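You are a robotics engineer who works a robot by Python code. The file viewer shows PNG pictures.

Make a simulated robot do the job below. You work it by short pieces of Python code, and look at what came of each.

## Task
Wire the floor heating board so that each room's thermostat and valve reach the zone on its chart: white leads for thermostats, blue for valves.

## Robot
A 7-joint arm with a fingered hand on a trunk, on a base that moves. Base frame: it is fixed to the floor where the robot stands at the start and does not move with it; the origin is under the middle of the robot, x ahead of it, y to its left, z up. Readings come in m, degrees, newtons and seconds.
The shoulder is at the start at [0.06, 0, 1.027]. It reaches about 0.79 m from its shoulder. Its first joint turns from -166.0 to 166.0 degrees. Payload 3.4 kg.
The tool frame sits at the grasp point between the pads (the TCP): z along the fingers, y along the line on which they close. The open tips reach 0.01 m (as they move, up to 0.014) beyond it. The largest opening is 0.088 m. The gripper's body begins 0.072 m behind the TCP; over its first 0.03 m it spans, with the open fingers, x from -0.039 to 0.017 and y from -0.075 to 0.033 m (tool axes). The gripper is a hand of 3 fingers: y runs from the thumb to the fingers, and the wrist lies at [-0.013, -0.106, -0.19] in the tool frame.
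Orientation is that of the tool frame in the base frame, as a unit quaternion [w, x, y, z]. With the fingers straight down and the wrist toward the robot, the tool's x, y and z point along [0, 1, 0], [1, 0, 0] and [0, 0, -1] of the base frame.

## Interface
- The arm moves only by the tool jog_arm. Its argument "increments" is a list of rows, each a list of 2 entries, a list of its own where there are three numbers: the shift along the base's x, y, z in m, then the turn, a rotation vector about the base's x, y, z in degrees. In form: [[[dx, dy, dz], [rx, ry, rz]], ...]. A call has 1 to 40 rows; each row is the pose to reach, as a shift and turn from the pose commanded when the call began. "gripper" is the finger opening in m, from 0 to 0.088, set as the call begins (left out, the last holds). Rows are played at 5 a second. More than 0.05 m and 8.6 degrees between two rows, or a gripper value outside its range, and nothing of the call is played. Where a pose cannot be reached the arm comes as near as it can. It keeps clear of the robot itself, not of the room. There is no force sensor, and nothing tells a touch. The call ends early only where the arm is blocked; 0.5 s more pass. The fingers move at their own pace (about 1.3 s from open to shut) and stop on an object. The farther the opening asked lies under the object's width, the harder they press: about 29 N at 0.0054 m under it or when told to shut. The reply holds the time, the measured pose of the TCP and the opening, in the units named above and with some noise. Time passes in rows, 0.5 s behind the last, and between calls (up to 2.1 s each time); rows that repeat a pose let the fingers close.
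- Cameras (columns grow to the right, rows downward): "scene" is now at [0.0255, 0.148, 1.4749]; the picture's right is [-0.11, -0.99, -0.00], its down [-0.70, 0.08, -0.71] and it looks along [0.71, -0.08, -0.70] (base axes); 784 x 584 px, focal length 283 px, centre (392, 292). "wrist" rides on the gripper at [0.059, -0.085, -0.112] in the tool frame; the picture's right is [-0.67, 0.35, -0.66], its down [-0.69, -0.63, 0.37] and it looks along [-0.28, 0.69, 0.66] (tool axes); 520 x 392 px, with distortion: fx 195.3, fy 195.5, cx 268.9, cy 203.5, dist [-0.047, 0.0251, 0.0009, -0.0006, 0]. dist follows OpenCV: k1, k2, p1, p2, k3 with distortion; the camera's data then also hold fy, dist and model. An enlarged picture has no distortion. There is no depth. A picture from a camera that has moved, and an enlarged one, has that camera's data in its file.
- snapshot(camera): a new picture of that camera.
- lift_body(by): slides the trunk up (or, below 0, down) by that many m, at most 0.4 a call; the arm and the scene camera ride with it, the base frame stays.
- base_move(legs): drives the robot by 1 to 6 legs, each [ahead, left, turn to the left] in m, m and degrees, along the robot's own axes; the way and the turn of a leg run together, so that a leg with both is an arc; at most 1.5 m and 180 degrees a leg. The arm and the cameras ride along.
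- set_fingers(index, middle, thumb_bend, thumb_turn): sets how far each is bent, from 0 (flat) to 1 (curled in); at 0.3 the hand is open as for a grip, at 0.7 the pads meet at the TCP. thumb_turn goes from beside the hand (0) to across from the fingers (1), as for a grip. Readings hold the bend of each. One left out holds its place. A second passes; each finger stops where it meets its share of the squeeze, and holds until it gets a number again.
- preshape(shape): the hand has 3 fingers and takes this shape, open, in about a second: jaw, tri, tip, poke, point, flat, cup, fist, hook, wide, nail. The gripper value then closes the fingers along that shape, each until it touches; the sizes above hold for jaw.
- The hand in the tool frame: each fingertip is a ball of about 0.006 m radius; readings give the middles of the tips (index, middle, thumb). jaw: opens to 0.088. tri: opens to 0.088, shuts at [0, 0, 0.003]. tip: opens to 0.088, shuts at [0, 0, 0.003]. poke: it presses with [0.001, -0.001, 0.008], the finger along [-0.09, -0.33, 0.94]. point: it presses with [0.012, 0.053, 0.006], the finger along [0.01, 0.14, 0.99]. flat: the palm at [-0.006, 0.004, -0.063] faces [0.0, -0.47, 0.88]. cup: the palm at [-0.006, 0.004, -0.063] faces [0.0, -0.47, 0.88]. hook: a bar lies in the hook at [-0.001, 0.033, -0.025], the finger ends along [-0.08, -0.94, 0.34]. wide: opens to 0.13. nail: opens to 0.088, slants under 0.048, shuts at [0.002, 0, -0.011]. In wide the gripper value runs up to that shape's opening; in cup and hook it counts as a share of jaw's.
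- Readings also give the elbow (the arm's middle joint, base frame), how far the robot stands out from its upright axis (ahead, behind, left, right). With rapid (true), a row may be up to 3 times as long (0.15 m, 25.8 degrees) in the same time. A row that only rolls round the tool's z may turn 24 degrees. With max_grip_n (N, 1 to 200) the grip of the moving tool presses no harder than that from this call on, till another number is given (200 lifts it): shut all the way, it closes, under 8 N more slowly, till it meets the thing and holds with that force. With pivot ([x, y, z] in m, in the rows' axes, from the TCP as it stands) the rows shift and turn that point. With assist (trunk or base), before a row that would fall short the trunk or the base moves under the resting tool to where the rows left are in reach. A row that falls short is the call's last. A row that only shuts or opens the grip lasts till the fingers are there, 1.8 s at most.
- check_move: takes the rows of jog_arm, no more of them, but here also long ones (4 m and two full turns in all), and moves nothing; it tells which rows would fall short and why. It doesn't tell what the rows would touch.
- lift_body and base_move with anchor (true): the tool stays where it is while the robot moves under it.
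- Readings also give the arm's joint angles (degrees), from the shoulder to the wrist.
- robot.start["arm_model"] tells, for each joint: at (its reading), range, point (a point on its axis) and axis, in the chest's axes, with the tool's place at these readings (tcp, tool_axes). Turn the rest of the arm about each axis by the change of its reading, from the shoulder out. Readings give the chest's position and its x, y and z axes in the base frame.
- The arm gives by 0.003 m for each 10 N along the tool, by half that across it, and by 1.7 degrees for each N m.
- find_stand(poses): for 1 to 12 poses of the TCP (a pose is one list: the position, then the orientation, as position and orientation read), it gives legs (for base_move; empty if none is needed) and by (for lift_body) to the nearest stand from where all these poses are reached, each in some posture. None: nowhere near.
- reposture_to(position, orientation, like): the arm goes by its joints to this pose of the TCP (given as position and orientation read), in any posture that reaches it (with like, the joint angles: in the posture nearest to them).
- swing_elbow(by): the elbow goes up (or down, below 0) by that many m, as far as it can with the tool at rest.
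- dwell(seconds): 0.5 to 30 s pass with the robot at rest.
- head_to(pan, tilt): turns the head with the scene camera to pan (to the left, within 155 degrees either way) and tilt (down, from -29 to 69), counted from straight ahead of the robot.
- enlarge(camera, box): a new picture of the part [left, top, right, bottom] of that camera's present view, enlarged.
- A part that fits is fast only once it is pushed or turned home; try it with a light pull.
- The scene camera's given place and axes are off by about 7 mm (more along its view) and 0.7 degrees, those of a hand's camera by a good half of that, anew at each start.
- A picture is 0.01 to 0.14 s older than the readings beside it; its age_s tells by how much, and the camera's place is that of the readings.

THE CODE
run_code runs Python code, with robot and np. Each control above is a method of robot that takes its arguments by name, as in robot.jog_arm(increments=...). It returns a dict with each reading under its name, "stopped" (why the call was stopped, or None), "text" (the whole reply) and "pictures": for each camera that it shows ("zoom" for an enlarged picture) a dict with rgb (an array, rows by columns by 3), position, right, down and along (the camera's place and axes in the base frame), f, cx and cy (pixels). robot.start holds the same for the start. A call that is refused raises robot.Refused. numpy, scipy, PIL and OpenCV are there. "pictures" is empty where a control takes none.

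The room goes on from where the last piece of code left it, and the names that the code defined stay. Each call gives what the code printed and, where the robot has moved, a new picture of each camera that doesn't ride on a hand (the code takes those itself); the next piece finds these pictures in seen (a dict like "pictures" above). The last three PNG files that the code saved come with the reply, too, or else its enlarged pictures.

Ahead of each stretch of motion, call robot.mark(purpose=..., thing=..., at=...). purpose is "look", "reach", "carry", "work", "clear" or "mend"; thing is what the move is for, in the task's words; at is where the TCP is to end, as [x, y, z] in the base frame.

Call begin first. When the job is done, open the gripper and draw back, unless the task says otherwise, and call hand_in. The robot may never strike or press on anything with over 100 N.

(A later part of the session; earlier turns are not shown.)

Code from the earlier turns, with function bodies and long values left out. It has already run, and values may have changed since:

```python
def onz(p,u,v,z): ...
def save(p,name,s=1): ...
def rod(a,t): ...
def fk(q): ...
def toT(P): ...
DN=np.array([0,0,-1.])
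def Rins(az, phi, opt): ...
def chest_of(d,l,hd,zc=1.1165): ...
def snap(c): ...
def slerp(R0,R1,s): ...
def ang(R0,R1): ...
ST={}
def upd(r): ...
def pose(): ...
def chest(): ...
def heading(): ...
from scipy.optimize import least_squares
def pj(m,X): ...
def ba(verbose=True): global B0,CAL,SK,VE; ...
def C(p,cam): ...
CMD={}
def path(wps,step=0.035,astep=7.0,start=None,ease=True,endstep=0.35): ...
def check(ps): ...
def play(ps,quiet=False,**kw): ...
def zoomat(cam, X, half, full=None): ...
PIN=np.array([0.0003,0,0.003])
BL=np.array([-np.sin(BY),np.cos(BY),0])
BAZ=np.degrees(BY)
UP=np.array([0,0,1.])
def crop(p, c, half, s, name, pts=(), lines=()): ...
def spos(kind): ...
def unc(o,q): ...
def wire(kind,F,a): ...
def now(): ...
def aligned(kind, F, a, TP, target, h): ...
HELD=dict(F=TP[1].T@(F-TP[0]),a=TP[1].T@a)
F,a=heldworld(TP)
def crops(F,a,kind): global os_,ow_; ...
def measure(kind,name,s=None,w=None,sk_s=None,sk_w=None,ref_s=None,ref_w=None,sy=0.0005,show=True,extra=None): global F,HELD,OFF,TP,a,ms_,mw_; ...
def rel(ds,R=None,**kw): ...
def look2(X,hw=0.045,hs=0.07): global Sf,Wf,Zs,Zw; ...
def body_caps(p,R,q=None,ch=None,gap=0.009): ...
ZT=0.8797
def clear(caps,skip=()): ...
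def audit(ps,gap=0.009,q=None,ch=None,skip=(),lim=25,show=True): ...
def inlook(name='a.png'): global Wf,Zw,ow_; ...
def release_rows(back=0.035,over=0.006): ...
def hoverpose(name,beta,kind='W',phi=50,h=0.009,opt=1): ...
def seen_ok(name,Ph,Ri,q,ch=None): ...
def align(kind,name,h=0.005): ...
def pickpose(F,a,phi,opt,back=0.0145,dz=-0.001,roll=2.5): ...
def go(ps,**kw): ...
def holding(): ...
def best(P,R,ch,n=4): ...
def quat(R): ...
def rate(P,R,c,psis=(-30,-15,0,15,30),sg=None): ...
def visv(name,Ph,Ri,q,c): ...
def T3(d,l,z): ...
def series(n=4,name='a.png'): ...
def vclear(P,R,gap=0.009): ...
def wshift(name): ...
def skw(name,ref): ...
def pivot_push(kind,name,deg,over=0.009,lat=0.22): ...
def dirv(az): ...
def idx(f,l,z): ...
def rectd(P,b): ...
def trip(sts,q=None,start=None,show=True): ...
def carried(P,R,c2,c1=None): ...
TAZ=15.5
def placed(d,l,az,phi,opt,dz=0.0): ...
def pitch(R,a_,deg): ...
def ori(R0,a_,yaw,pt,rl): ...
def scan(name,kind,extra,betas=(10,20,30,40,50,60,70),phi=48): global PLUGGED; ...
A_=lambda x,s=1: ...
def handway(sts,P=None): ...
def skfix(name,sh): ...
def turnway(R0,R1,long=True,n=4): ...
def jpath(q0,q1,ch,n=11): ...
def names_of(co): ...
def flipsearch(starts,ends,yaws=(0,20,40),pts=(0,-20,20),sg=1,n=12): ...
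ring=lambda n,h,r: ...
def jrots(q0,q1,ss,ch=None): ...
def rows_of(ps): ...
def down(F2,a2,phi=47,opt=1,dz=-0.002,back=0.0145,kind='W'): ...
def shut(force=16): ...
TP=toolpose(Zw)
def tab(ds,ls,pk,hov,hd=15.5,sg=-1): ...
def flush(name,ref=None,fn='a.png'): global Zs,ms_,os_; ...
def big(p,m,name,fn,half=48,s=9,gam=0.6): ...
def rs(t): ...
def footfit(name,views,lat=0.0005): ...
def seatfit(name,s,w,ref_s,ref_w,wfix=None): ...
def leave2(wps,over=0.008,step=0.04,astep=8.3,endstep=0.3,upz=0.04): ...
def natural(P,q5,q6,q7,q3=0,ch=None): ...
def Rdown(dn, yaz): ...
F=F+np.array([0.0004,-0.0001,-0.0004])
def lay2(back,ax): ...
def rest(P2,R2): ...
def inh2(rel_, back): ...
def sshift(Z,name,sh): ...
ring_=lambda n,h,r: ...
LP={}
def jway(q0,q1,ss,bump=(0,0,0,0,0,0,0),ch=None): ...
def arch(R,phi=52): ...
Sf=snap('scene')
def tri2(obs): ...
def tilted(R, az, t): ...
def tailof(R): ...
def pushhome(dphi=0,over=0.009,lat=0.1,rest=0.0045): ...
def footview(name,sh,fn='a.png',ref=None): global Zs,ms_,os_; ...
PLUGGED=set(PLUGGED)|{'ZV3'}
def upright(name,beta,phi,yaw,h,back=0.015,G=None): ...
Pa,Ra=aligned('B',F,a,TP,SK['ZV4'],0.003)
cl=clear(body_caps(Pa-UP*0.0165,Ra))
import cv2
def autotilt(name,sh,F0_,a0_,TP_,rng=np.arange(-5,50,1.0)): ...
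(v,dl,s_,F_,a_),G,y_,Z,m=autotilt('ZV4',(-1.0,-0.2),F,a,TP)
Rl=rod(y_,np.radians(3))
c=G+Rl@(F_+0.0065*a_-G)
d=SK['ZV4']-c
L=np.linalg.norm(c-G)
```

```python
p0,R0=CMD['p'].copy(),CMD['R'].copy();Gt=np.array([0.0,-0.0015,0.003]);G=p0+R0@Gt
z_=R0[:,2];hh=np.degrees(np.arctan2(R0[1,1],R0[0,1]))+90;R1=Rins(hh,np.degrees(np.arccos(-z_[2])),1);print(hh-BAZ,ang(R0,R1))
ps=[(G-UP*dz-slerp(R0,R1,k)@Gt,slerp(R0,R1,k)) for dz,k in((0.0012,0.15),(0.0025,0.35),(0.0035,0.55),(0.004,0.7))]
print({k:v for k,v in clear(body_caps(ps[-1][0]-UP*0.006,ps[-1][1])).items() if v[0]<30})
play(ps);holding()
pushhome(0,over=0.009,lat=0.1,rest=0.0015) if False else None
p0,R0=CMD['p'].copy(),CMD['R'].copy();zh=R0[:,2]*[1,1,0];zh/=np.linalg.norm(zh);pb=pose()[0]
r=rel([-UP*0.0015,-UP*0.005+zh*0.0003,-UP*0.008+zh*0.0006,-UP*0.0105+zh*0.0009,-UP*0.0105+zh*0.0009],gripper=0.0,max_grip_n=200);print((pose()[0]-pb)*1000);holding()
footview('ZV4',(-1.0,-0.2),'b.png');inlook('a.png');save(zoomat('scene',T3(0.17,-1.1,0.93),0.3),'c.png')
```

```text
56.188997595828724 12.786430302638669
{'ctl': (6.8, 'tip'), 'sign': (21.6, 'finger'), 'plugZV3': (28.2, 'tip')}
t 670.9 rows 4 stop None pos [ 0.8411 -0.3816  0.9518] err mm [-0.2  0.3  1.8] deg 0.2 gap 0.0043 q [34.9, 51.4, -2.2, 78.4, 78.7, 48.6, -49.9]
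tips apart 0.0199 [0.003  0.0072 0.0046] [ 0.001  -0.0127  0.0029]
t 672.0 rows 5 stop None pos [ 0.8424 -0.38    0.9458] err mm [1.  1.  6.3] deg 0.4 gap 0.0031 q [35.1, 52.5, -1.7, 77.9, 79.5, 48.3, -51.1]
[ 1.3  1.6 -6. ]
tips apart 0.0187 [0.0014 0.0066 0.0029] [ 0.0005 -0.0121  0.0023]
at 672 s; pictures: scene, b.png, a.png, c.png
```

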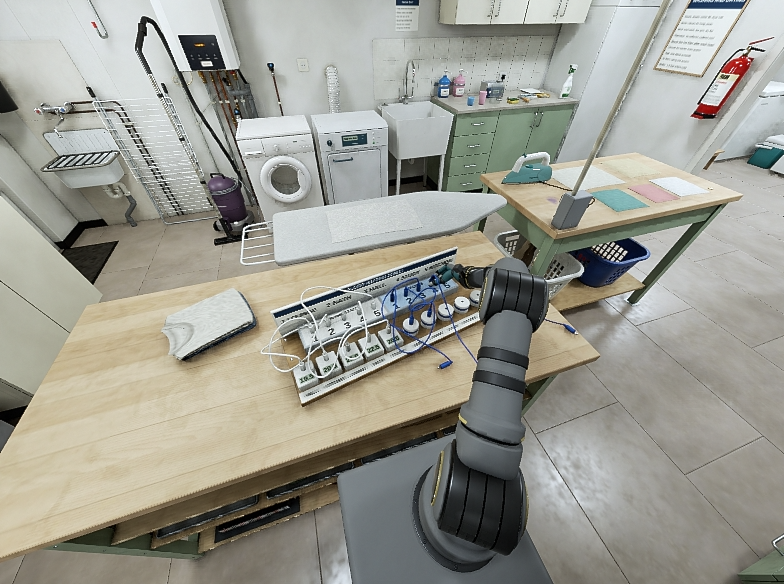

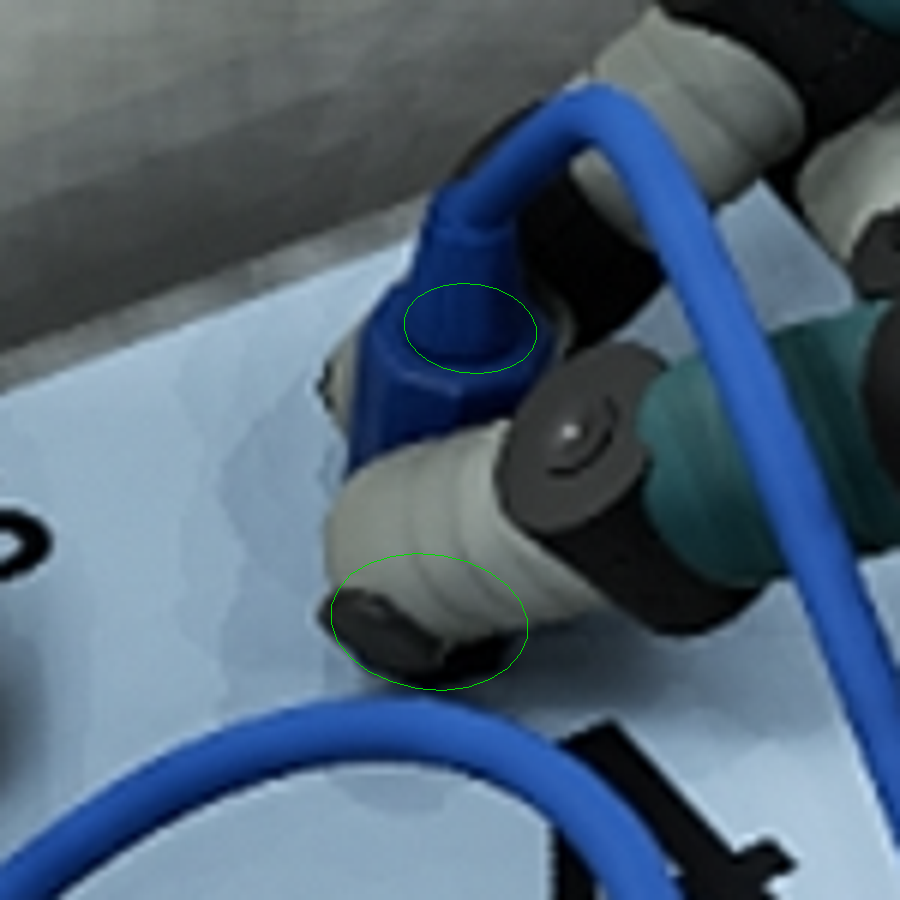

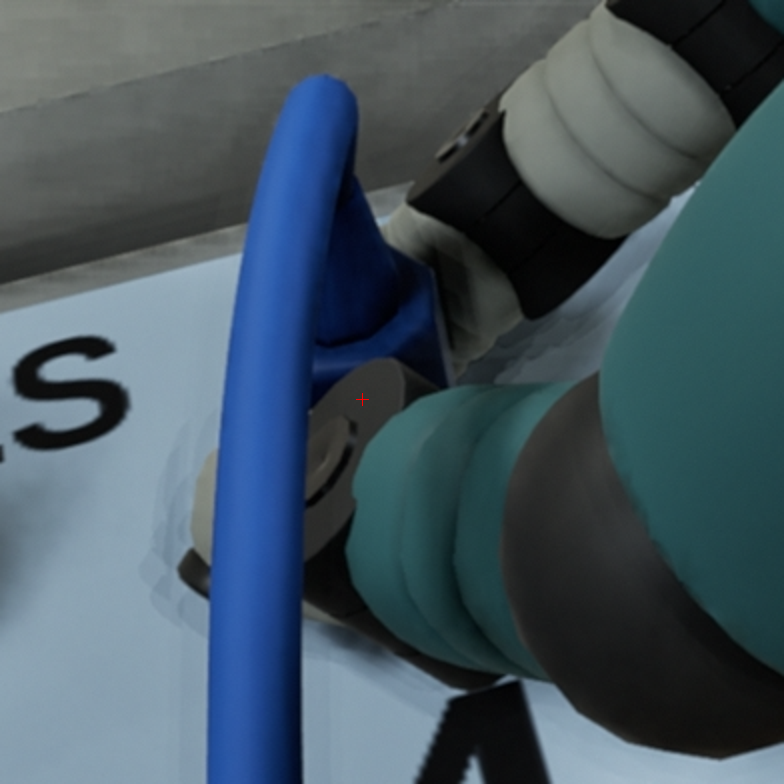

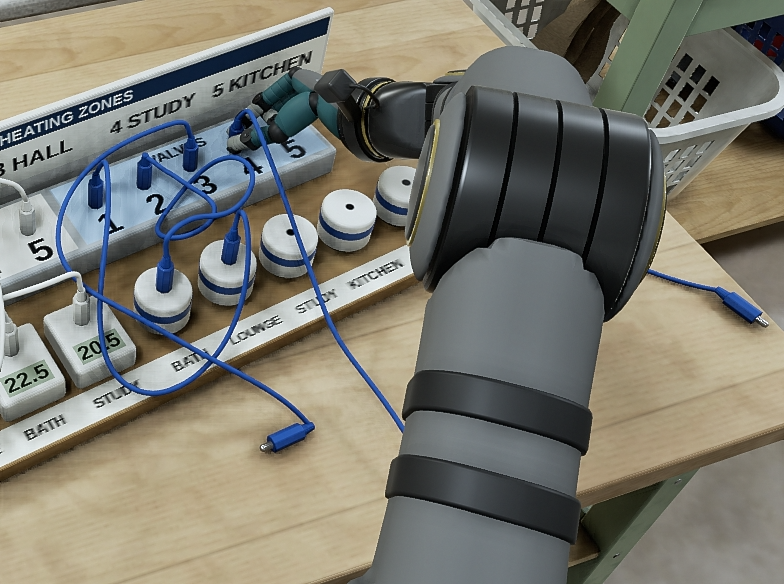

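```python
PLUGGED=set(PLUGGED)|{'ZV4'};old=set(PLUGGED);ch=chest()
r=rel([-UP*0.0012,-UP*0.0025],gripper=0.0,max_grip_n=200);holding()
pre,bk=release_rows(over=0.0095,back=0.04);up=(bk[0]+UP*0.025,bk[1])
qb=audit(pre+path([bk,up],start=pre[-1]),gap=0.022,skip=('ZV4',))[-1]
PE=T3(0.17,-1.12,1.08);RE,qE,_=natural(PE,20,60,-5);print(np.round(qE))
ps=pre+path([bk,up,(T3(0.26,-1.11,1.06),jrots(qb,qE,[0.4])[0]),(PE,RE)],step=0.04,astep=8.3,start=pre[-1],endstep=0.4)
Q=audit(ps,gap=0.022,skip=('ZV4',))
robot.mark(purpose='clear',thing='blue study valve lead in zone 4',at=PE.tolist())
go(ps,gripper=0.022)
footview('ZV4',(-1.0,-0.2),'a.png');save(snap('wrist'),'w.png',2);save(zoomat('scene',T3(0.17,-1.1,0.93),0.3),'c.png')
```

```text
t 672.6 rows 2 stop None pos [ 0.8425 -0.38    0.9453] err mm [1.1 1.  8.3] deg 0.5 gap 0.003 q [35.2, 52.8, -1.6, 77.8, 79.6, 48.3, -51.2]
tips apart 0.0187 [0.0014 0.0066 0.0029] [ 0.0005 -0.0121  0.0023]
rows 7 end q [ 39.  48.  -2.  75.  72.  53. -43.] err 0.0000 margin 62 max dq 3 min|q6| 48 {'ctl': (5.1, 'tip', 0), 'sign': (19.1, 'finger', 0)}
[46. 18.  0. 91. 20. 60. -5.]
rows 13 end q [ 28.  19. -21.  91.  28.  62. -10.] err 0.0000 margin 52 max dq 8 min|q6| 48 {'ctl': (5.1, 'tip', 0), 'sign': (19.1, 'finger', 0)}
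t 675.8 rows 13 stop None pos [ 0.6862 -0.4977  1.0817] err mm [1.  0.8 1.7] deg 0.3 gap 0.0245 q [25.1, 18.9, -25.2, 90.5, 29.1, 62.6, -10.4]
at 676 s; pictures: scene, a.png, w.png, c.png
```

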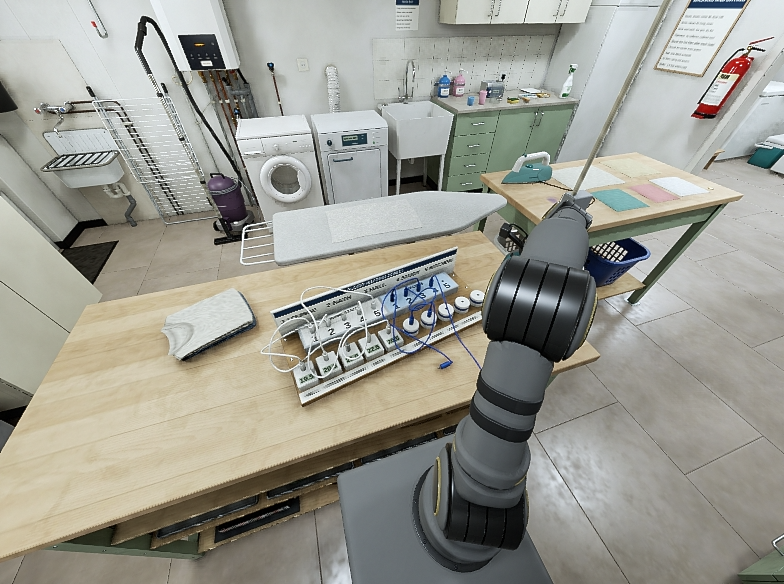

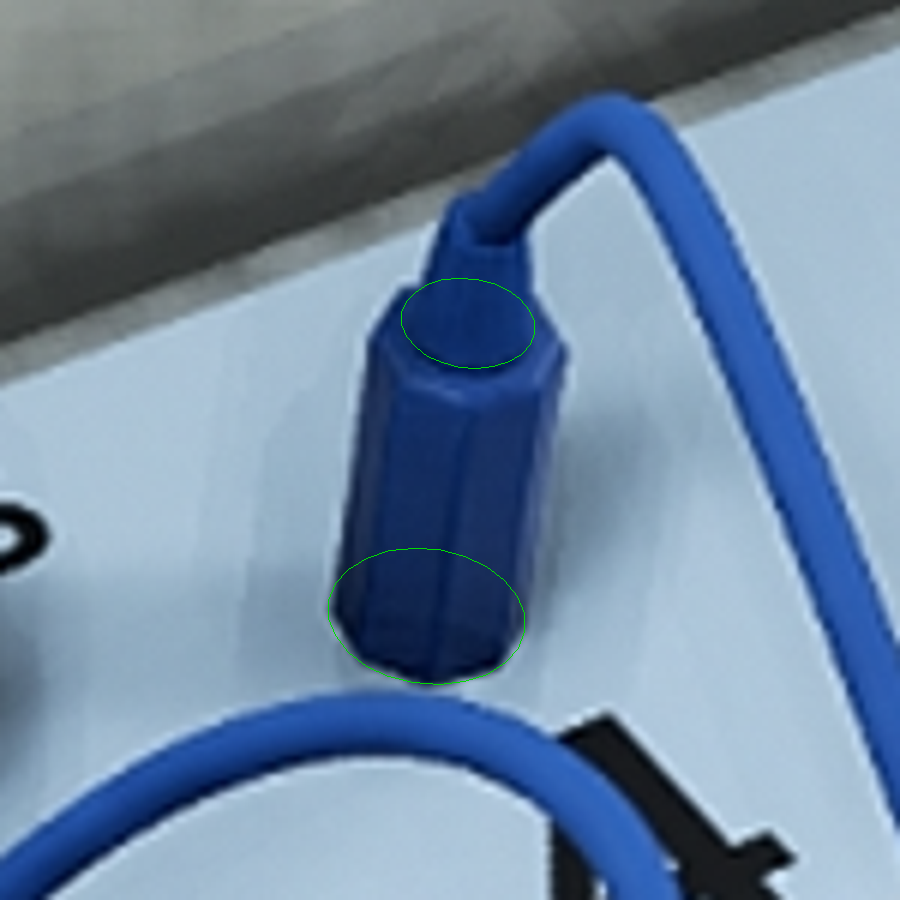

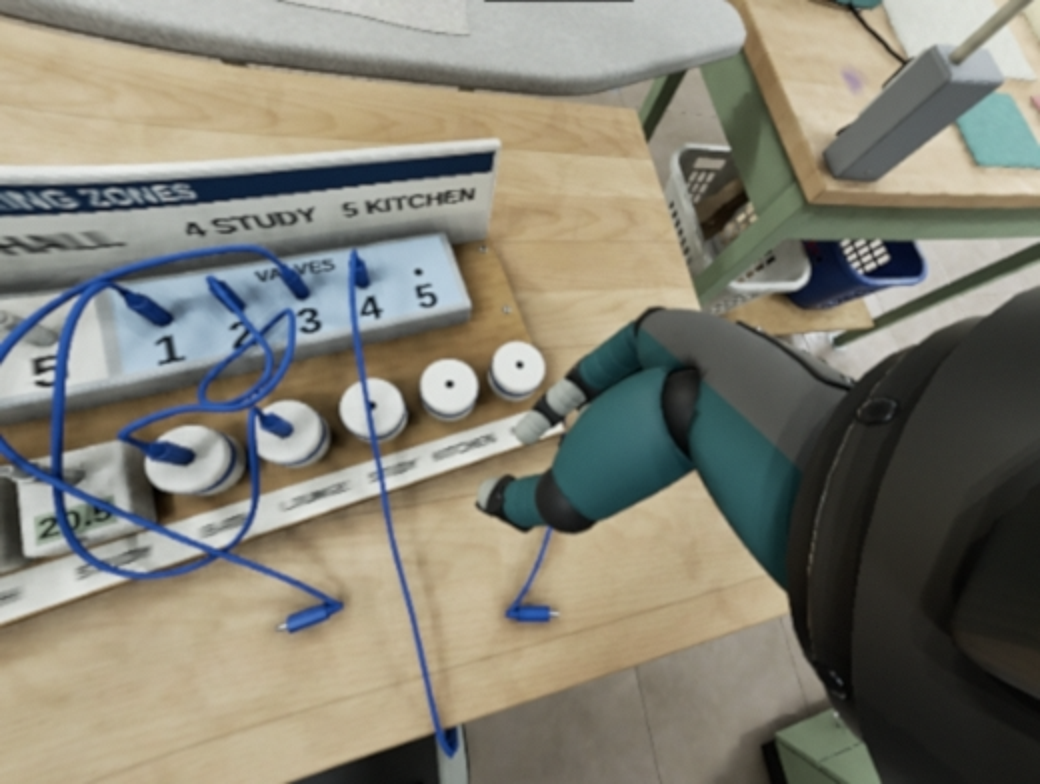

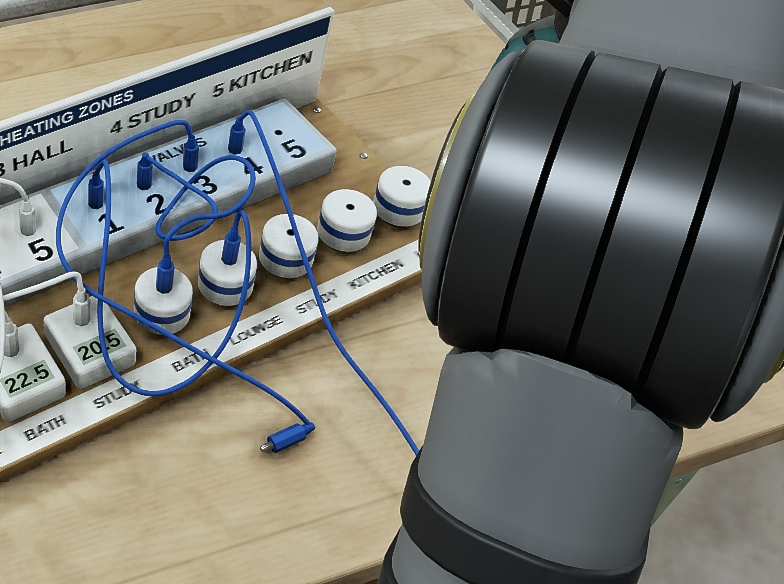

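```python
Wf=snap('wrist');Za=zoomat('wrist',T3(-0.01,-1.08,0.87),0.05,Wf);save(Za,'a.png',2)
print(Za['position'],toT(Za['position']))
m=C(Wf,'wrist')
for q in((225,375),(215,365),(190,381),(300,341)):
    X=onz(m,*q,ZT);print(q,toT(X))
```

```text
[ 0.6675 -0.47    1.2294] [ 0.1606 -1.0878]
(225, 375) [-0.0117 -1.0741]
(215, 365) [ 0.0049 -1.0614]
(190, 381) [-0.0046 -1.0258]
(300, 341) [ 0.0006 -1.1989]
at 676 s; pictures: a.png
```

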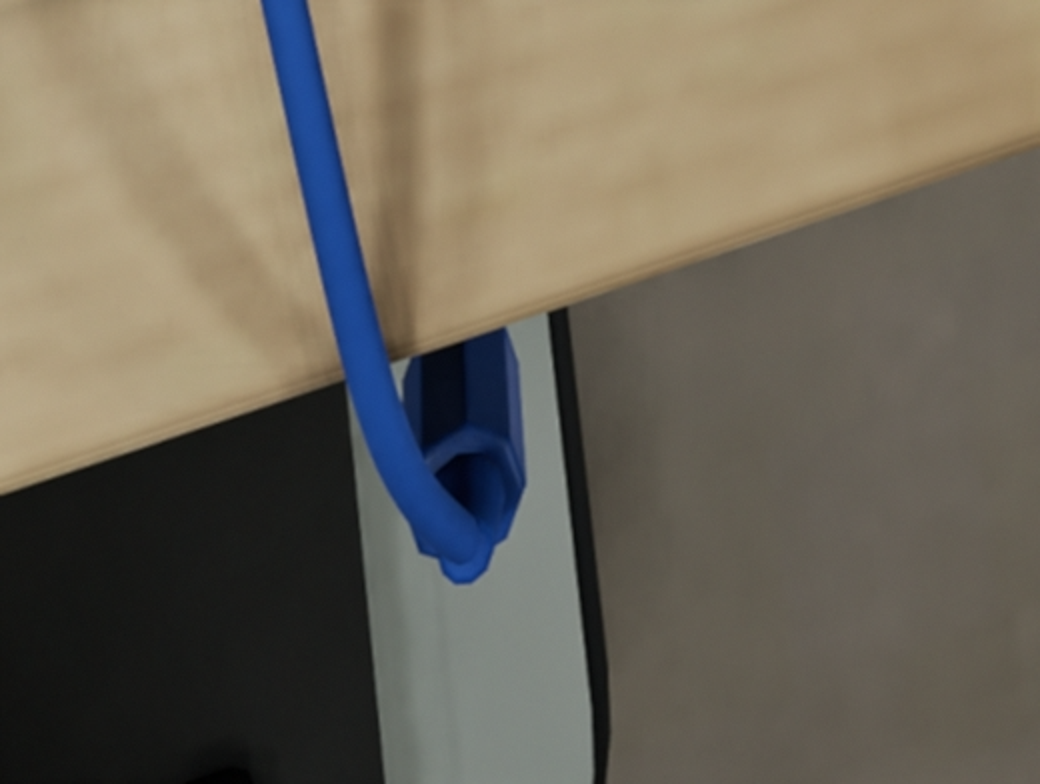

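```python
Gh=T3(-0.024,-1.075,0.843)
for d,l in((-0.26,-0.68),(-0.26,-0.72),(-0.3,-0.72),(-0.3,-0.76),(-0.34,-0.76),(-0.38,-0.8)):
    c=chest_of(d,l,15.5,ch[0][2]);row=[]
    for h in(-30,-15,0,15,30):
        R=Rins(TAZ+h,48,1);m_,q=rate(Gh-R@PIN,R,c,sg=-1);row.append('%d:%d'%(h,m_)+(' '+str(np.round(q).astype(int).tolist()) if h in(0,) and q is not None else ''))
    print(d,l,' | '.join(row))
tab([-0.26,-0.3],[-0.68,-0.72,-0.76],[pickpose(*LP['B3l'],48,1,back=0.015)],[('V3',(30,40,50,60))],sg=-1)
print(robot.start['text'][:1500] if 'text' in robot.start else robot.start.keys())
```

```text
-0.26 -0.68 -30:12 | -15:14 | 0:21 [85, 46, 0, 126, -44, -51, 68] | 15:30 | 30:42
-0.26 -0.72 -30:5 | -15:7 | 0:13 [85, 44, 0, 134, -40, -56, 63] | 15:21 | 30:32
-0.3 -0.72 -30:9 | -15:9 | 0:14 [76, 44, 0, 133, -31, -55, 63] | 15:22 | 30:32
-0.3 -0.76 -30:3 | -15:3 | 0:6 [73, 43, 0, 140, -27, -61, 60] | 15:14 | 30:23
-0.34 -0.76 -30:8 | -15:7 | 0:9 [64, 44, 0, 137, -18, -59, 61] | 15:15 | 30:25
-0.38 -0.8 -30:11 | -15:7 | 0:7 [50, 43, 0, 140, -4, -61, 61] | 15:11 | 30:19
-0.26 -0.68 [37] V3 30:47/6/-42 40:43/6/-52 50:39/6/-62 60:34/8/-75
-0.26 -0.72 [28] V3 30:50/5/-40 40:49/5/-49 50:45/6/-58 60:42/7/-68
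-0.26 -0.76 [20] V3 30:41/5/-38 40:49/5/-46 50:51/5/-54 60:48/6/-64
-0.3 -0.68 [42] V3 30:41/6/-39 40:36/6/-50 50:31/7/-62 60:-
-0.3 -0.72 [34] V3 30:49/6/-37 40:43/6/-46 50:39/6/-56 60:35/7/-68
-0.3 -0.76 [26] V3 30:49/5/-35 40:50/5/-43 50:45/6/-53 60:42/6/-63
time_s: 0.0
position: [0.2215, -0.3369, 1.1824]
orientation: [0.001, 0.708, 0.707, 0.001]
finger_gap: 0.0875
shape: jaw
bend: [0.3, 0.3, 0.3, 0.97]
fingertips: [[0.0051, 0.0494, 0.0019], [-0.0095, 0.0503, 0.0027], [0.0, -0.0494, 0.0]]
joint angles: [-51.7, -62.5, -53.0, 75.5, -45.9, 97.0, -26.5]
elbow: [-0.0562, -0.1919, 1.162]
trunk travel left (down, up): [-0.5, 0.09]
robot x, y, heading: [0.0012, 0.0037, 0.4]
stands out: [0.285, 0.256, 0.267, 0.397]
chest position: [-0.0002, -0.0, 1.0265]
chest axes: [[1.0, 0.0, 0.001], [0.0, 1.0, 0.0002], [-0.001, -0.0002, 1.0]]
head pan, tilt: [-6.3, 44.5]
at 676 s; pictures: none, as the robot has not moved
```

```python
c2=chest_of(-0.27,-0.69,15.5,ch[0][2]);q0=np.array(ST['joint angles'])
Rg=Rins(TAZ+18,48,1);Pg=Gh-Rg@PIN;Ppre=Pg-Rg[:,2]*0.065
for sg in(1,-1):
    m_,q_=rate(Ppre,Rg,c2,psis=(0,),sg=sg);print(sg,m_,np.round(q_))
jp=jpath(q0,q_,c2,11)
for p,R,q in jp:
    cl=clear(body_caps(p,R,q,c2,0.022));k=min(cl,key=lambda k:cl[k][0]);print(np.round(toT(p),2),round(p[2],2),k,cl[k])
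p0,R0=c2[1]@fk(q0)[0]+c2[0],c2[1]@fk(q0)[1]
W=jway(q0,q_,[0.25,0.5,0.75],ch=c2)
ps=path(W+[(Ppre,Rg)],start=(p0,R0),step=0.04,astep=8);Q=audit(ps,q=q0,ch=c2,gap=0.022);print(np.round(Q))
tab([-0.27],[-0.69,-0.75],[],[('V4',(20,30,40,50)),('ZV5',(20,30,40,50))],sg=-1)
```

```text
1 31.002486876316752 [ 96.  42.   0. 116.  96.  52. -92.]
-1 31.002486876316752 [ 96.  42.   0. 116. -84. -52.  88.]
[ 0.15 -0.95] 1.08 plugV1 (107.5, 'tip')
[ 0.11 -1.02] 1.04 plugV2 (123.2, 'tip')
[ 0.06 -1.09] 1.01 table (119.1, 'tip')
[ 0.02 -1.14] 0.99 table (99.3, 'tip')
[-0.02 -1.18] 0.97 table (84.1, 'tip')
[-0.05 -1.2 ] 0.95 table (77.7, 'tip')
[-0.07 -1.21] 0.94 table (74.6, 'tip')
[-0.08 -1.2 ] 0.92 table (70.2, 'tip')
[-0.08 -1.18] 0.9 table (64.7, 'tip')
[-0.08 -1.14] 0.89 table (59.3, 'tip')
[-0.07 -1.09] 0.89 table (55.0, 'tip')
rows 17 end q [152.  72.  61. 116.   5.  12. -36.] err 0.0000 margin 12 max dq 37 min|q6| 0 {}
[[ 26.  19. -26.  91.  28.  60. -10.]
 [ 26.  20. -28.  93.  25.  56.  -8.]
 [ 26.  21. -31.  94.  23.  51.  -6.]
 [ 27.  23. -33.  95.  21.  46.  -4.]
 [ 27.  25. -36.  96.  19.  40.  -1.]
 [ 27.  28. -39.  97.  18.  35.   2.]
 [ 32.  30. -38.  98.  20.  28.  -1.]
 [ 38.  31. -35.  98.  24.  22.  -6.]
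 [ 46.  33. -30. 100.  27.  13. -11.]
 [ 68.  30.  -7. 106.  32.   0. -23.]
 [105.  37.  29. 109.  21.  -8. -27.]
 [123.  47.  45. 109.   8.  -8. -26.]
 [132.  55.  52. 108.   3.  -2. -26.]
 [140.  61.  57. 109.   1.   3. -28.]
 [146.  67.  60. 112.   1.   8. -31.]
 [150.  70.  61. 114.   3.  11. -34.]
 [152.  72.  61. 116.   5.  12. -36.]]
-0.27 -0.69 [] V4 20:40/7/-34 30:34/6/-44 40:29/7/-56 50:- | ZV5 20:14/8/-33 30:6/7/-42 40:- 50:-
-0.27 -0.75 [] V4 20:53/6/-31 30:47/6/-40 40:42/6/-50 50:37/6/-60 | ZV5 20:35/6/-22 30:27/7/-33 40:21/7/-45 50:-
at 676 s; pictures: none, as the robot has not moved
```

```python
robot.mark(purpose='reach',thing='free plug of the blue study valve lead',at=Pg.tolist())
lg=trip([(-0.27,-0.69,15.5)]);r=upd(robot.base_move(legs=lg));print(r['stopped'],toT(chest()[0]),heading());ch=chest()
m_,q_=rate(Ppre,Rg,ch,psis=(0,),sg=-1)
r=upd(robot.reposture_to(position=Ppre.tolist(),orientation=[float(x) for x in quat(Rg)],like=[float(x) for x in q_]));print(r['stopped'],r['position'],r['joint angles']);now()
Sf=snap('scene');Wf=snap('wrist');Zs=zoomat('scene',Gh,0.06,Sf);Zw=zoomat('wrist',Gh,0.045,Wf);save(Zs,'a.png');save(Zw,'b.png',2)
```

```text
[[-0.022, 0.172, -0.046]] {'table1': 0.038, 'table2': 0.858, 'cupboard': 0.831, 'pole': 0.797}
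None [-0.2702 -0.6908] 15.456638998597635
None [0.4446, -0.536, 0.8876] [93.5, 41.5, -2.6, 116.3, -83.0, -53.5, 88.2]
at 680 s; pictures: scene, a.png, b.png
```

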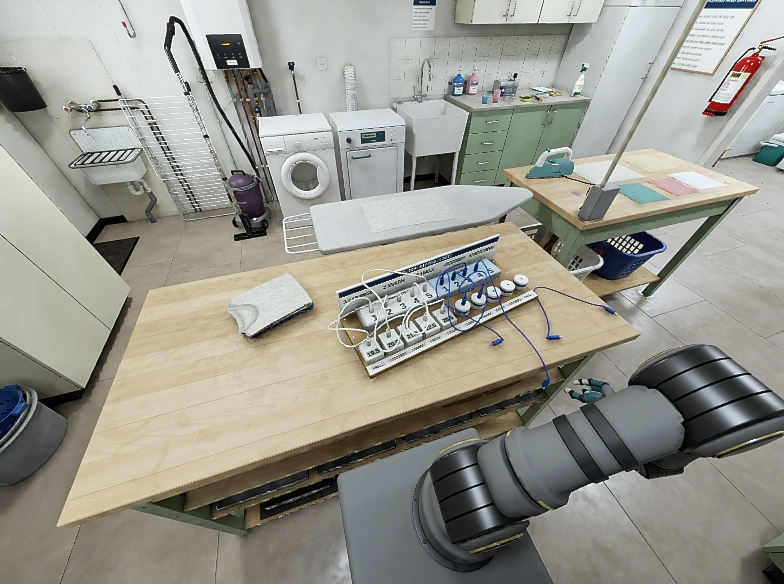

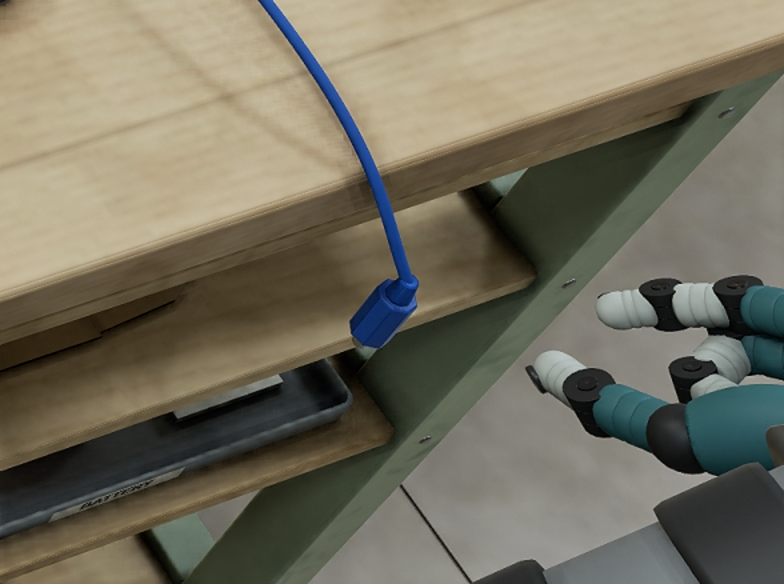

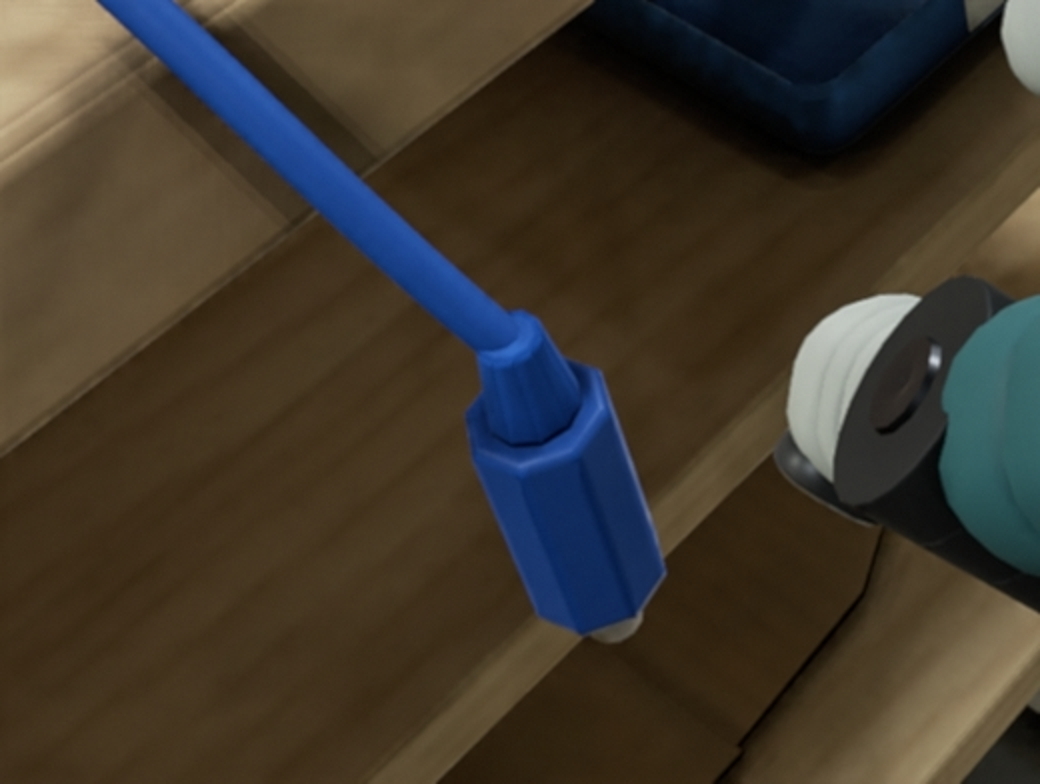

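```python
mS,mW,mA=C(Zs,'scene'),C(Zw,'wrist'),C(Za,'wrist');S=spos('B')
obs=[(mS,'rel',(408,282),.0012),(mS,'back',(398,297),.0012),(mS,'tip',(362,341),.0012),(mW,'rel',(254,169),.0003),(mW,'back',(267.5,205),.0003),(mW,'tip',(306.5,306),.0003),(mA,'rel',(232.5,280),.001)]
def hangfit(obs,F0_):
    def res(x):
        a_=np.array([x[3],x[4],-1.]);a_/=np.linalg.norm(a_)
        return np.concatenate([(pj(m,x[:3]+S[k]*a_)-np.array(q))*((x[:3]-m['position'])@m['along'])/m['f']/sd for m,k,q,sd in obs]+[x[3:]/0.1])
    f=least_squares(res,np.r_[F0_,0,0],x_scale=[1e-3]*3+[.03]*2);a_=np.array([f.x[3],f.x[4],-1.]);a_/=np.linalg.norm(a_);print(toT(f.x[:3]),f.x[2],a_,np.round(f.fun,1));return f.x[:3],a_
Fh,ah=hangfit(obs,Gh)
Gh=Fh-0.0155*ah;Pg=Gh-Rg@PIN+Rg[:,2]*0.0005
zh=Rg[:,2]*[1,1,0];zh/=np.linalg.norm(zh)
print({k:v for k,v in clear(body_caps(Pg,Rg,gap=0.022)).items() if v[0]<40})
go(path([(Pg-zh*0.02+UP*0.006,Rg)],step=0.02))
Wf=snap('wrist');Zw=zoomat('wrist',Gh,0.04,Wf);m=C(Zw,'wrist');ow_=crop(Zw,(260,196),196,2,'a.png',lines=[[pj(m,X) for X in L] for L in wire('B',Fh,ah)])[0]
Zs=zoomat('scene',Gh,0.06);m=C(Zs,'scene');os_=crop(Zs,pj(m,Gh),110,4,'b.png',lines=[[pj(m,X) for X in L] for L in wire('B',Fh,ah)],pts=[pj(m,pose()[0]+pose()[1]@np.array(t)) for t in ST['fingertips']])[0]
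```

```text
[-0.0272 -1.0738] 0.8180602007074274 [ 0.0025 -0.0008 -1.    ] [ 0.7  0.2  0.2  0.  -0.1  0.3 -0.3  0.2 -0.1 -0.  -0.  -0.1  0.6 -0.2  0.  -0. ]
{'table': (12.3, 'tip')}
t 682.0 rows 5 stop None pos [ 0.4656 -0.5196  0.8423] err mm [ 1.2 -0.5  1.3] deg 0.2 gap 0.0245 q [91.7, 49.7, -0.2, 114.9, -74.7, -52.3, 79.2]
at 682 s; pictures: scene, a.png, b.png
```

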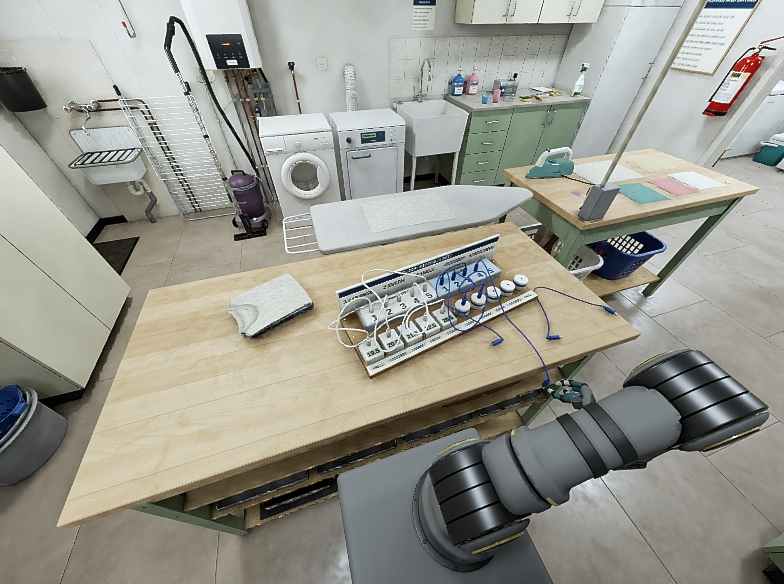

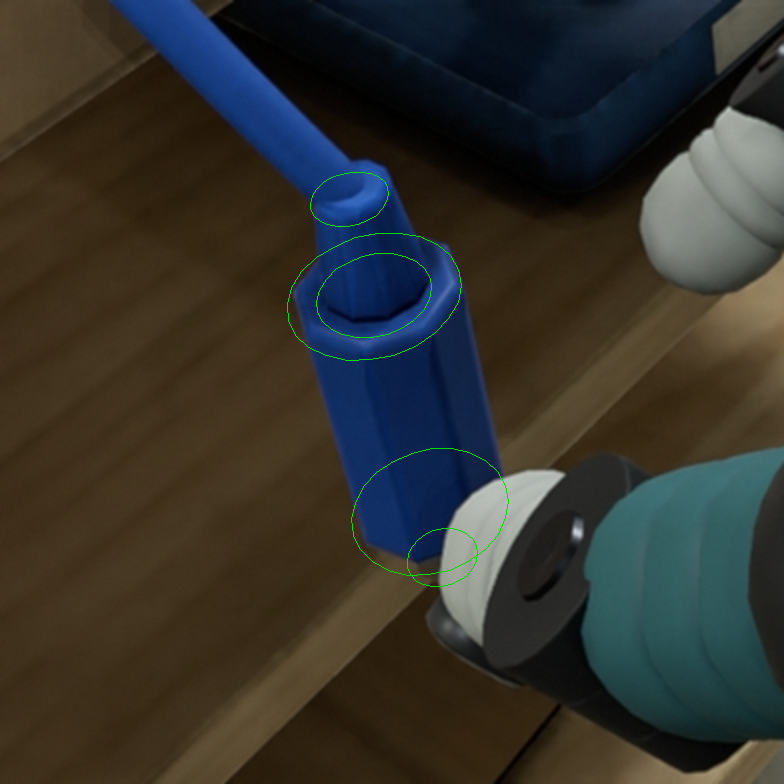

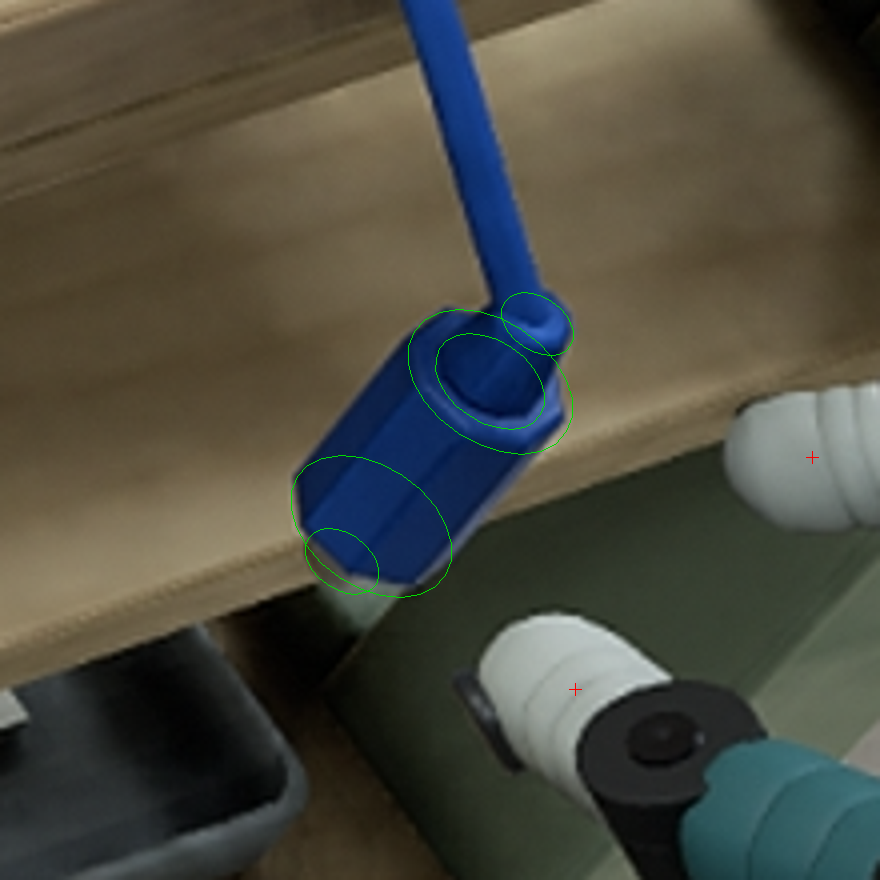

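```python
mW=C(Zw,'wrist');mS=C(Zs,'scene')
Fh,ah=hangfit([(mS,'rel',unc(os_,(537,318)),.0015),(mS,'back',unc(os_,(490,376)),.0015),(mW,'rel',unc(ow_,(352,190)),.0003),(mW,'back',unc(ow_,(376,288)),.0003)]+[(m_,k,q,0.001) for m_,k,q,sd in obs[3:6]],Fh)
Gh=Fh-0.0155*ah;Pg=Gh-Rg@PIN+zh*0.0003
now();go(path([(Pg,Rg)],step=0.012,endstep=0.3));inlook('a.png')
Zs=zoomat('scene',Gh,0.06);m=C(Zs,'scene');os_=crop(Zs,pj(m,Gh),110,4,'b.png')[0]
```

```text
[-0.0275 -1.0738] 0.8185258730562609 [-0.0084  0.0093 -0.9999] [ 0.3  0.1  0.3  0.1 -0.1  0.2 -0.1  0.1  0.1 -0.6  0.1 -0.5 -0.  -0.  -0.1  0.1]
t 683.4 rows 4 stop None pos [ 0.4816 -0.5072  0.836 ] err mm [0.7 1.1 0.2] deg 0.2 gap 0.0245 q [91.4, 50.5, 2.8, 116.0, -71.1, -50.1, 75.8]
at 683 s; pictures: scene, a.png, b.png
```

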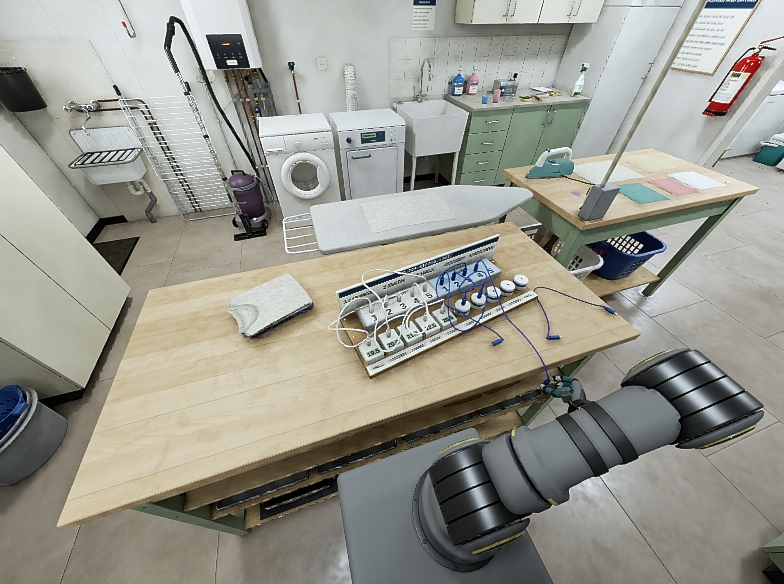

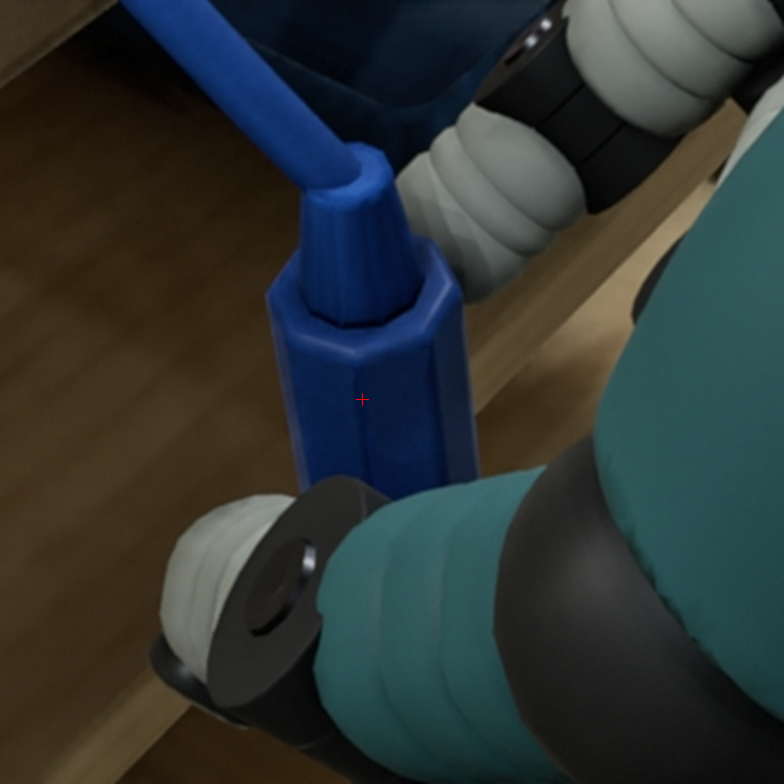

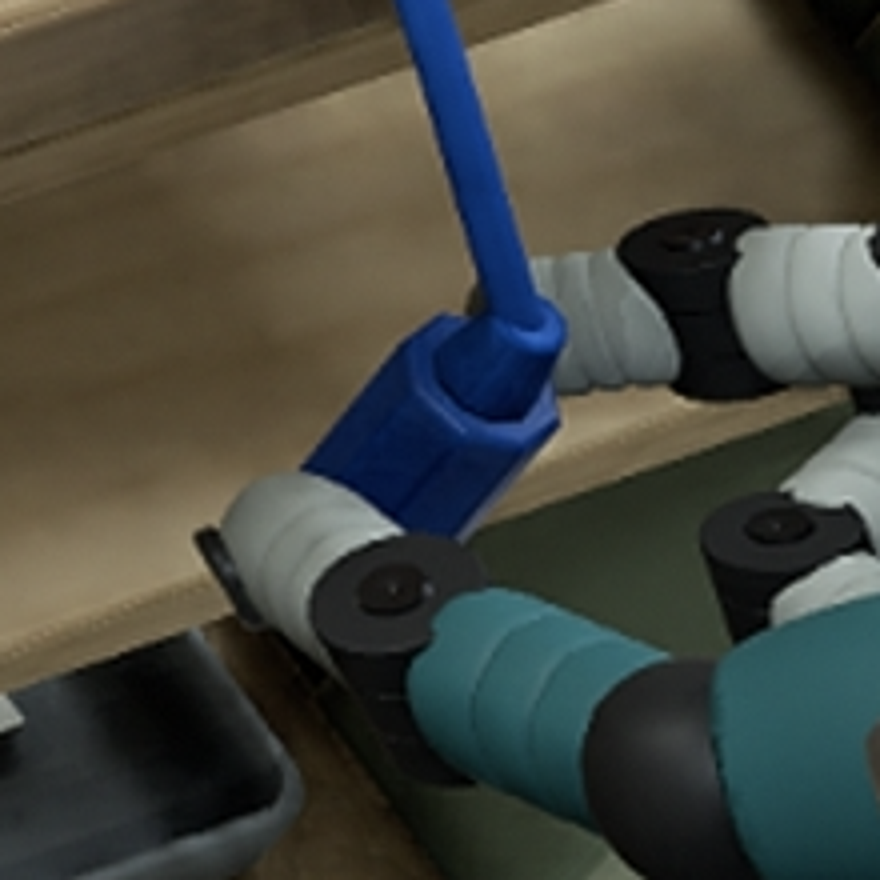

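```python
r=rel([(0,0,0)]*3,gripper=0.0,max_grip_n=13);inlook('a.png');holding()
q0=np.array(ST['joint angles']);Ph,Ri=hoverpose('V3',48,'B',48,h=0.012);m_,qI=rate(Ph,Ri,ch,psis=(0,),sg=-1);print(np.round(qI));seen_ok('V3',Ph,Ri,qI)
scan('V3','B',[],(40,48,55),48)
p0=CMD['p'];Rm=lambda h,f:Rins(TAZ+h,f,1)
W=[(p0+UP*0.04+dirv(TAZ)*0.002,Rg),(T3(-0.012,-1.07,0.925),Rm(20,48)),(T3(0.05,-1.0,1.03),Rm(28,46)),(T3(0.16,-0.84,1.09),Rm(40,42)),(T3(0.2,-0.95,1.07),Rm(50,45)),(Ph+UP*0.045+0.015*BL,Ri),(Ph+UP*0.012,Ri),(Ph,Ri)]
ps=path(W,step=0.032,astep=7);Q=audit(ps);print(np.round(Q[::3]));print(check(ps))
print([round(float(np.linalg.norm(p+UP*0.02-SK['ZV4']-UP*0.05)),2) for p,R in ps])
```

```text
t 685.7 rows 3 stop None pos [ 0.4818 -0.5068  0.8358] err mm [ 0.9  1.5 -0. ] deg 0.2 gap 0.0099 q [91.4, 50.5, 2.8, 116.1, -71.0, -50.1, 75.7]
tips apart 0.0198 [0.0003 0.0097 0.0026] [ 0.0005 -0.0101  0.0021]
[  57.   56.    0.   66. -111.  -58.  132.]
vis [(np.float64(15.8), 'tip'), (np.float64(8.5), 'tip'), (np.float64(14.6), 'finger')]
V3 40 {'valves': (5.7, 'tip')}
V3 48 {'valves': (5.7, 'tip')}
V3 55 {'valves': (5.7, 'tip')}
rows 24 end q [  53.   56.   -6.   66. -106.  -60.  131.] err 0.0000 margin 6 max dq 11 min|q6| 30 {'table': (10.8, 'tip', 1)}
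[[  91.   47.    2.  118.  -72.  -50.   78.]
 [  86.   29.    1.  124.  -81.  -48.   93.]
 [  79.   11.    1.  130.  -89.  -45.  108.]
 [  71.   -4.    6.  137.  -93.  -39.  120.]
 [  63.  -15.   15.  141.  -95.  -32.  133.]
 [  63.   -0.   19.  126. -101.  -34.  134.]
 [  62.   24.   11.  101. -111.  -45.  133.]
 [  56.   49.   -1.   70. -112.  -59.  134.]]
every row is in reach
fingertips at the last pose, as now bent (base frame): [[0.747, -0.413, 0.973], [0.723, -0.45, 1.002], [0.728, -0.408, 0.974]]
[0.4, 0.39, 0.37, 0.36, 0.35, 0.33, 0.32, 0.31, 0.31, 0.3, 0.3, 0.31, 0.31, 0.32, 0.3, 0.27, 0.24, 0.22, 0.19, 0.17, 0.14, 0.12, 0.11, 0.11]
at 686 s; pictures: scene, a.png
```

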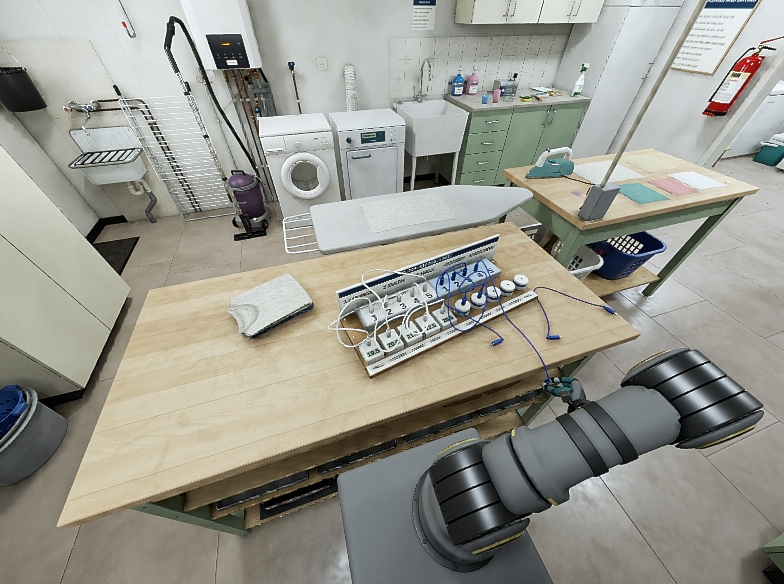

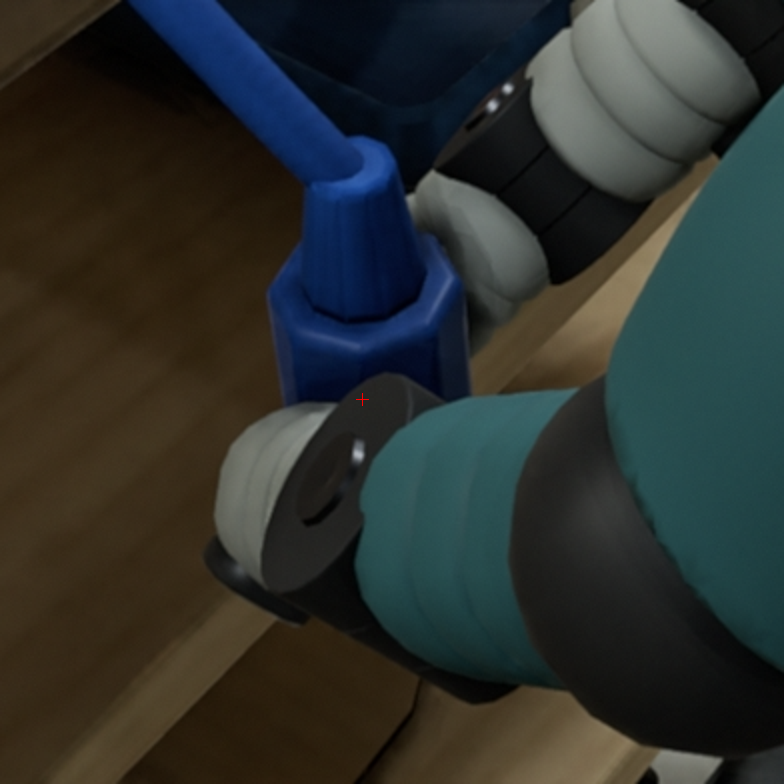

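```python
print(inh2((352,168),(366,285)))
Ph,Ri=hoverpose('V3',48,'B',45,h=0.012)
W=[(p0+UP*0.04+dirv(TAZ)*0.002,Rg),(T3(-0.012,-1.07,0.925),Rm(20,48)),(T3(0.07,-1.01,1.04),Rm(28,45)),(T3(0.21,-0.83,1.11),Rm(42,38)),(T3(0.215,-0.97,1.06),Rm(52,43))]
ps=path(W,step=0.032,astep=7);Q=audit(ps);print(np.round(Q[::3]))
robot.mark(purpose='carry',thing='blue study valve lead, free plug to the study valve',at=Ph.tolist())
go(ps);holding();Z1=zoomat('scene',T3(0.24,-1.0,0.98),0.24);save(Z1,'b.png');inlook('a.png');save(Wf,'w.png',2)
```

```text
phi 48.1 yaw -2.8 pinch behind face 0.0154 off 0.0008 y 0.0001 [ 0.8  0.2  0.1 -0.  -0.3  0. ]
[ 0.8398 -0.0496  0.0154  0.0008  0.0001]
rows 22 end q [  62.   24.   13.  101. -114.  -42.  135.] err 0.0001 margin 13 max dq 9 min|q6| 23 {'table': (11.0, 'tip', 1)}
[[  91.   47.    2.  118.  -72.  -50.   78.]
 [  86.   30.    1.  123.  -80.  -48.   93.]
 [  78.   14.    2.  127.  -89.  -43.  109.]
 [  69.    2.    6.  130.  -96.  -37.  123.]
 [  62.   -8.   14.  133. -101.  -29.  138.]
 [  64.  -10.   31.  128. -115.  -23.  159.]
 [  66.   12.   25.  112. -114.  -32.  141.]
 [  62.   24.   13.  101. -114.  -42.  135.]]
t 690.5 rows 22 stop None pos [ 0.6883 -0.3413  1.0608] err mm [-0.1  0.7  0.8] deg 0.4 gap 0.01 q [70.9, 25.0, 23.3, 100.6, -118.3, -38.6, 136.1]
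tips apart 0.0188 [0.0012 0.0087 0.0033] [ 0.0005 -0.0101  0.0021]
at 691 s; pictures: scene, b.png, a.png, w.png
```

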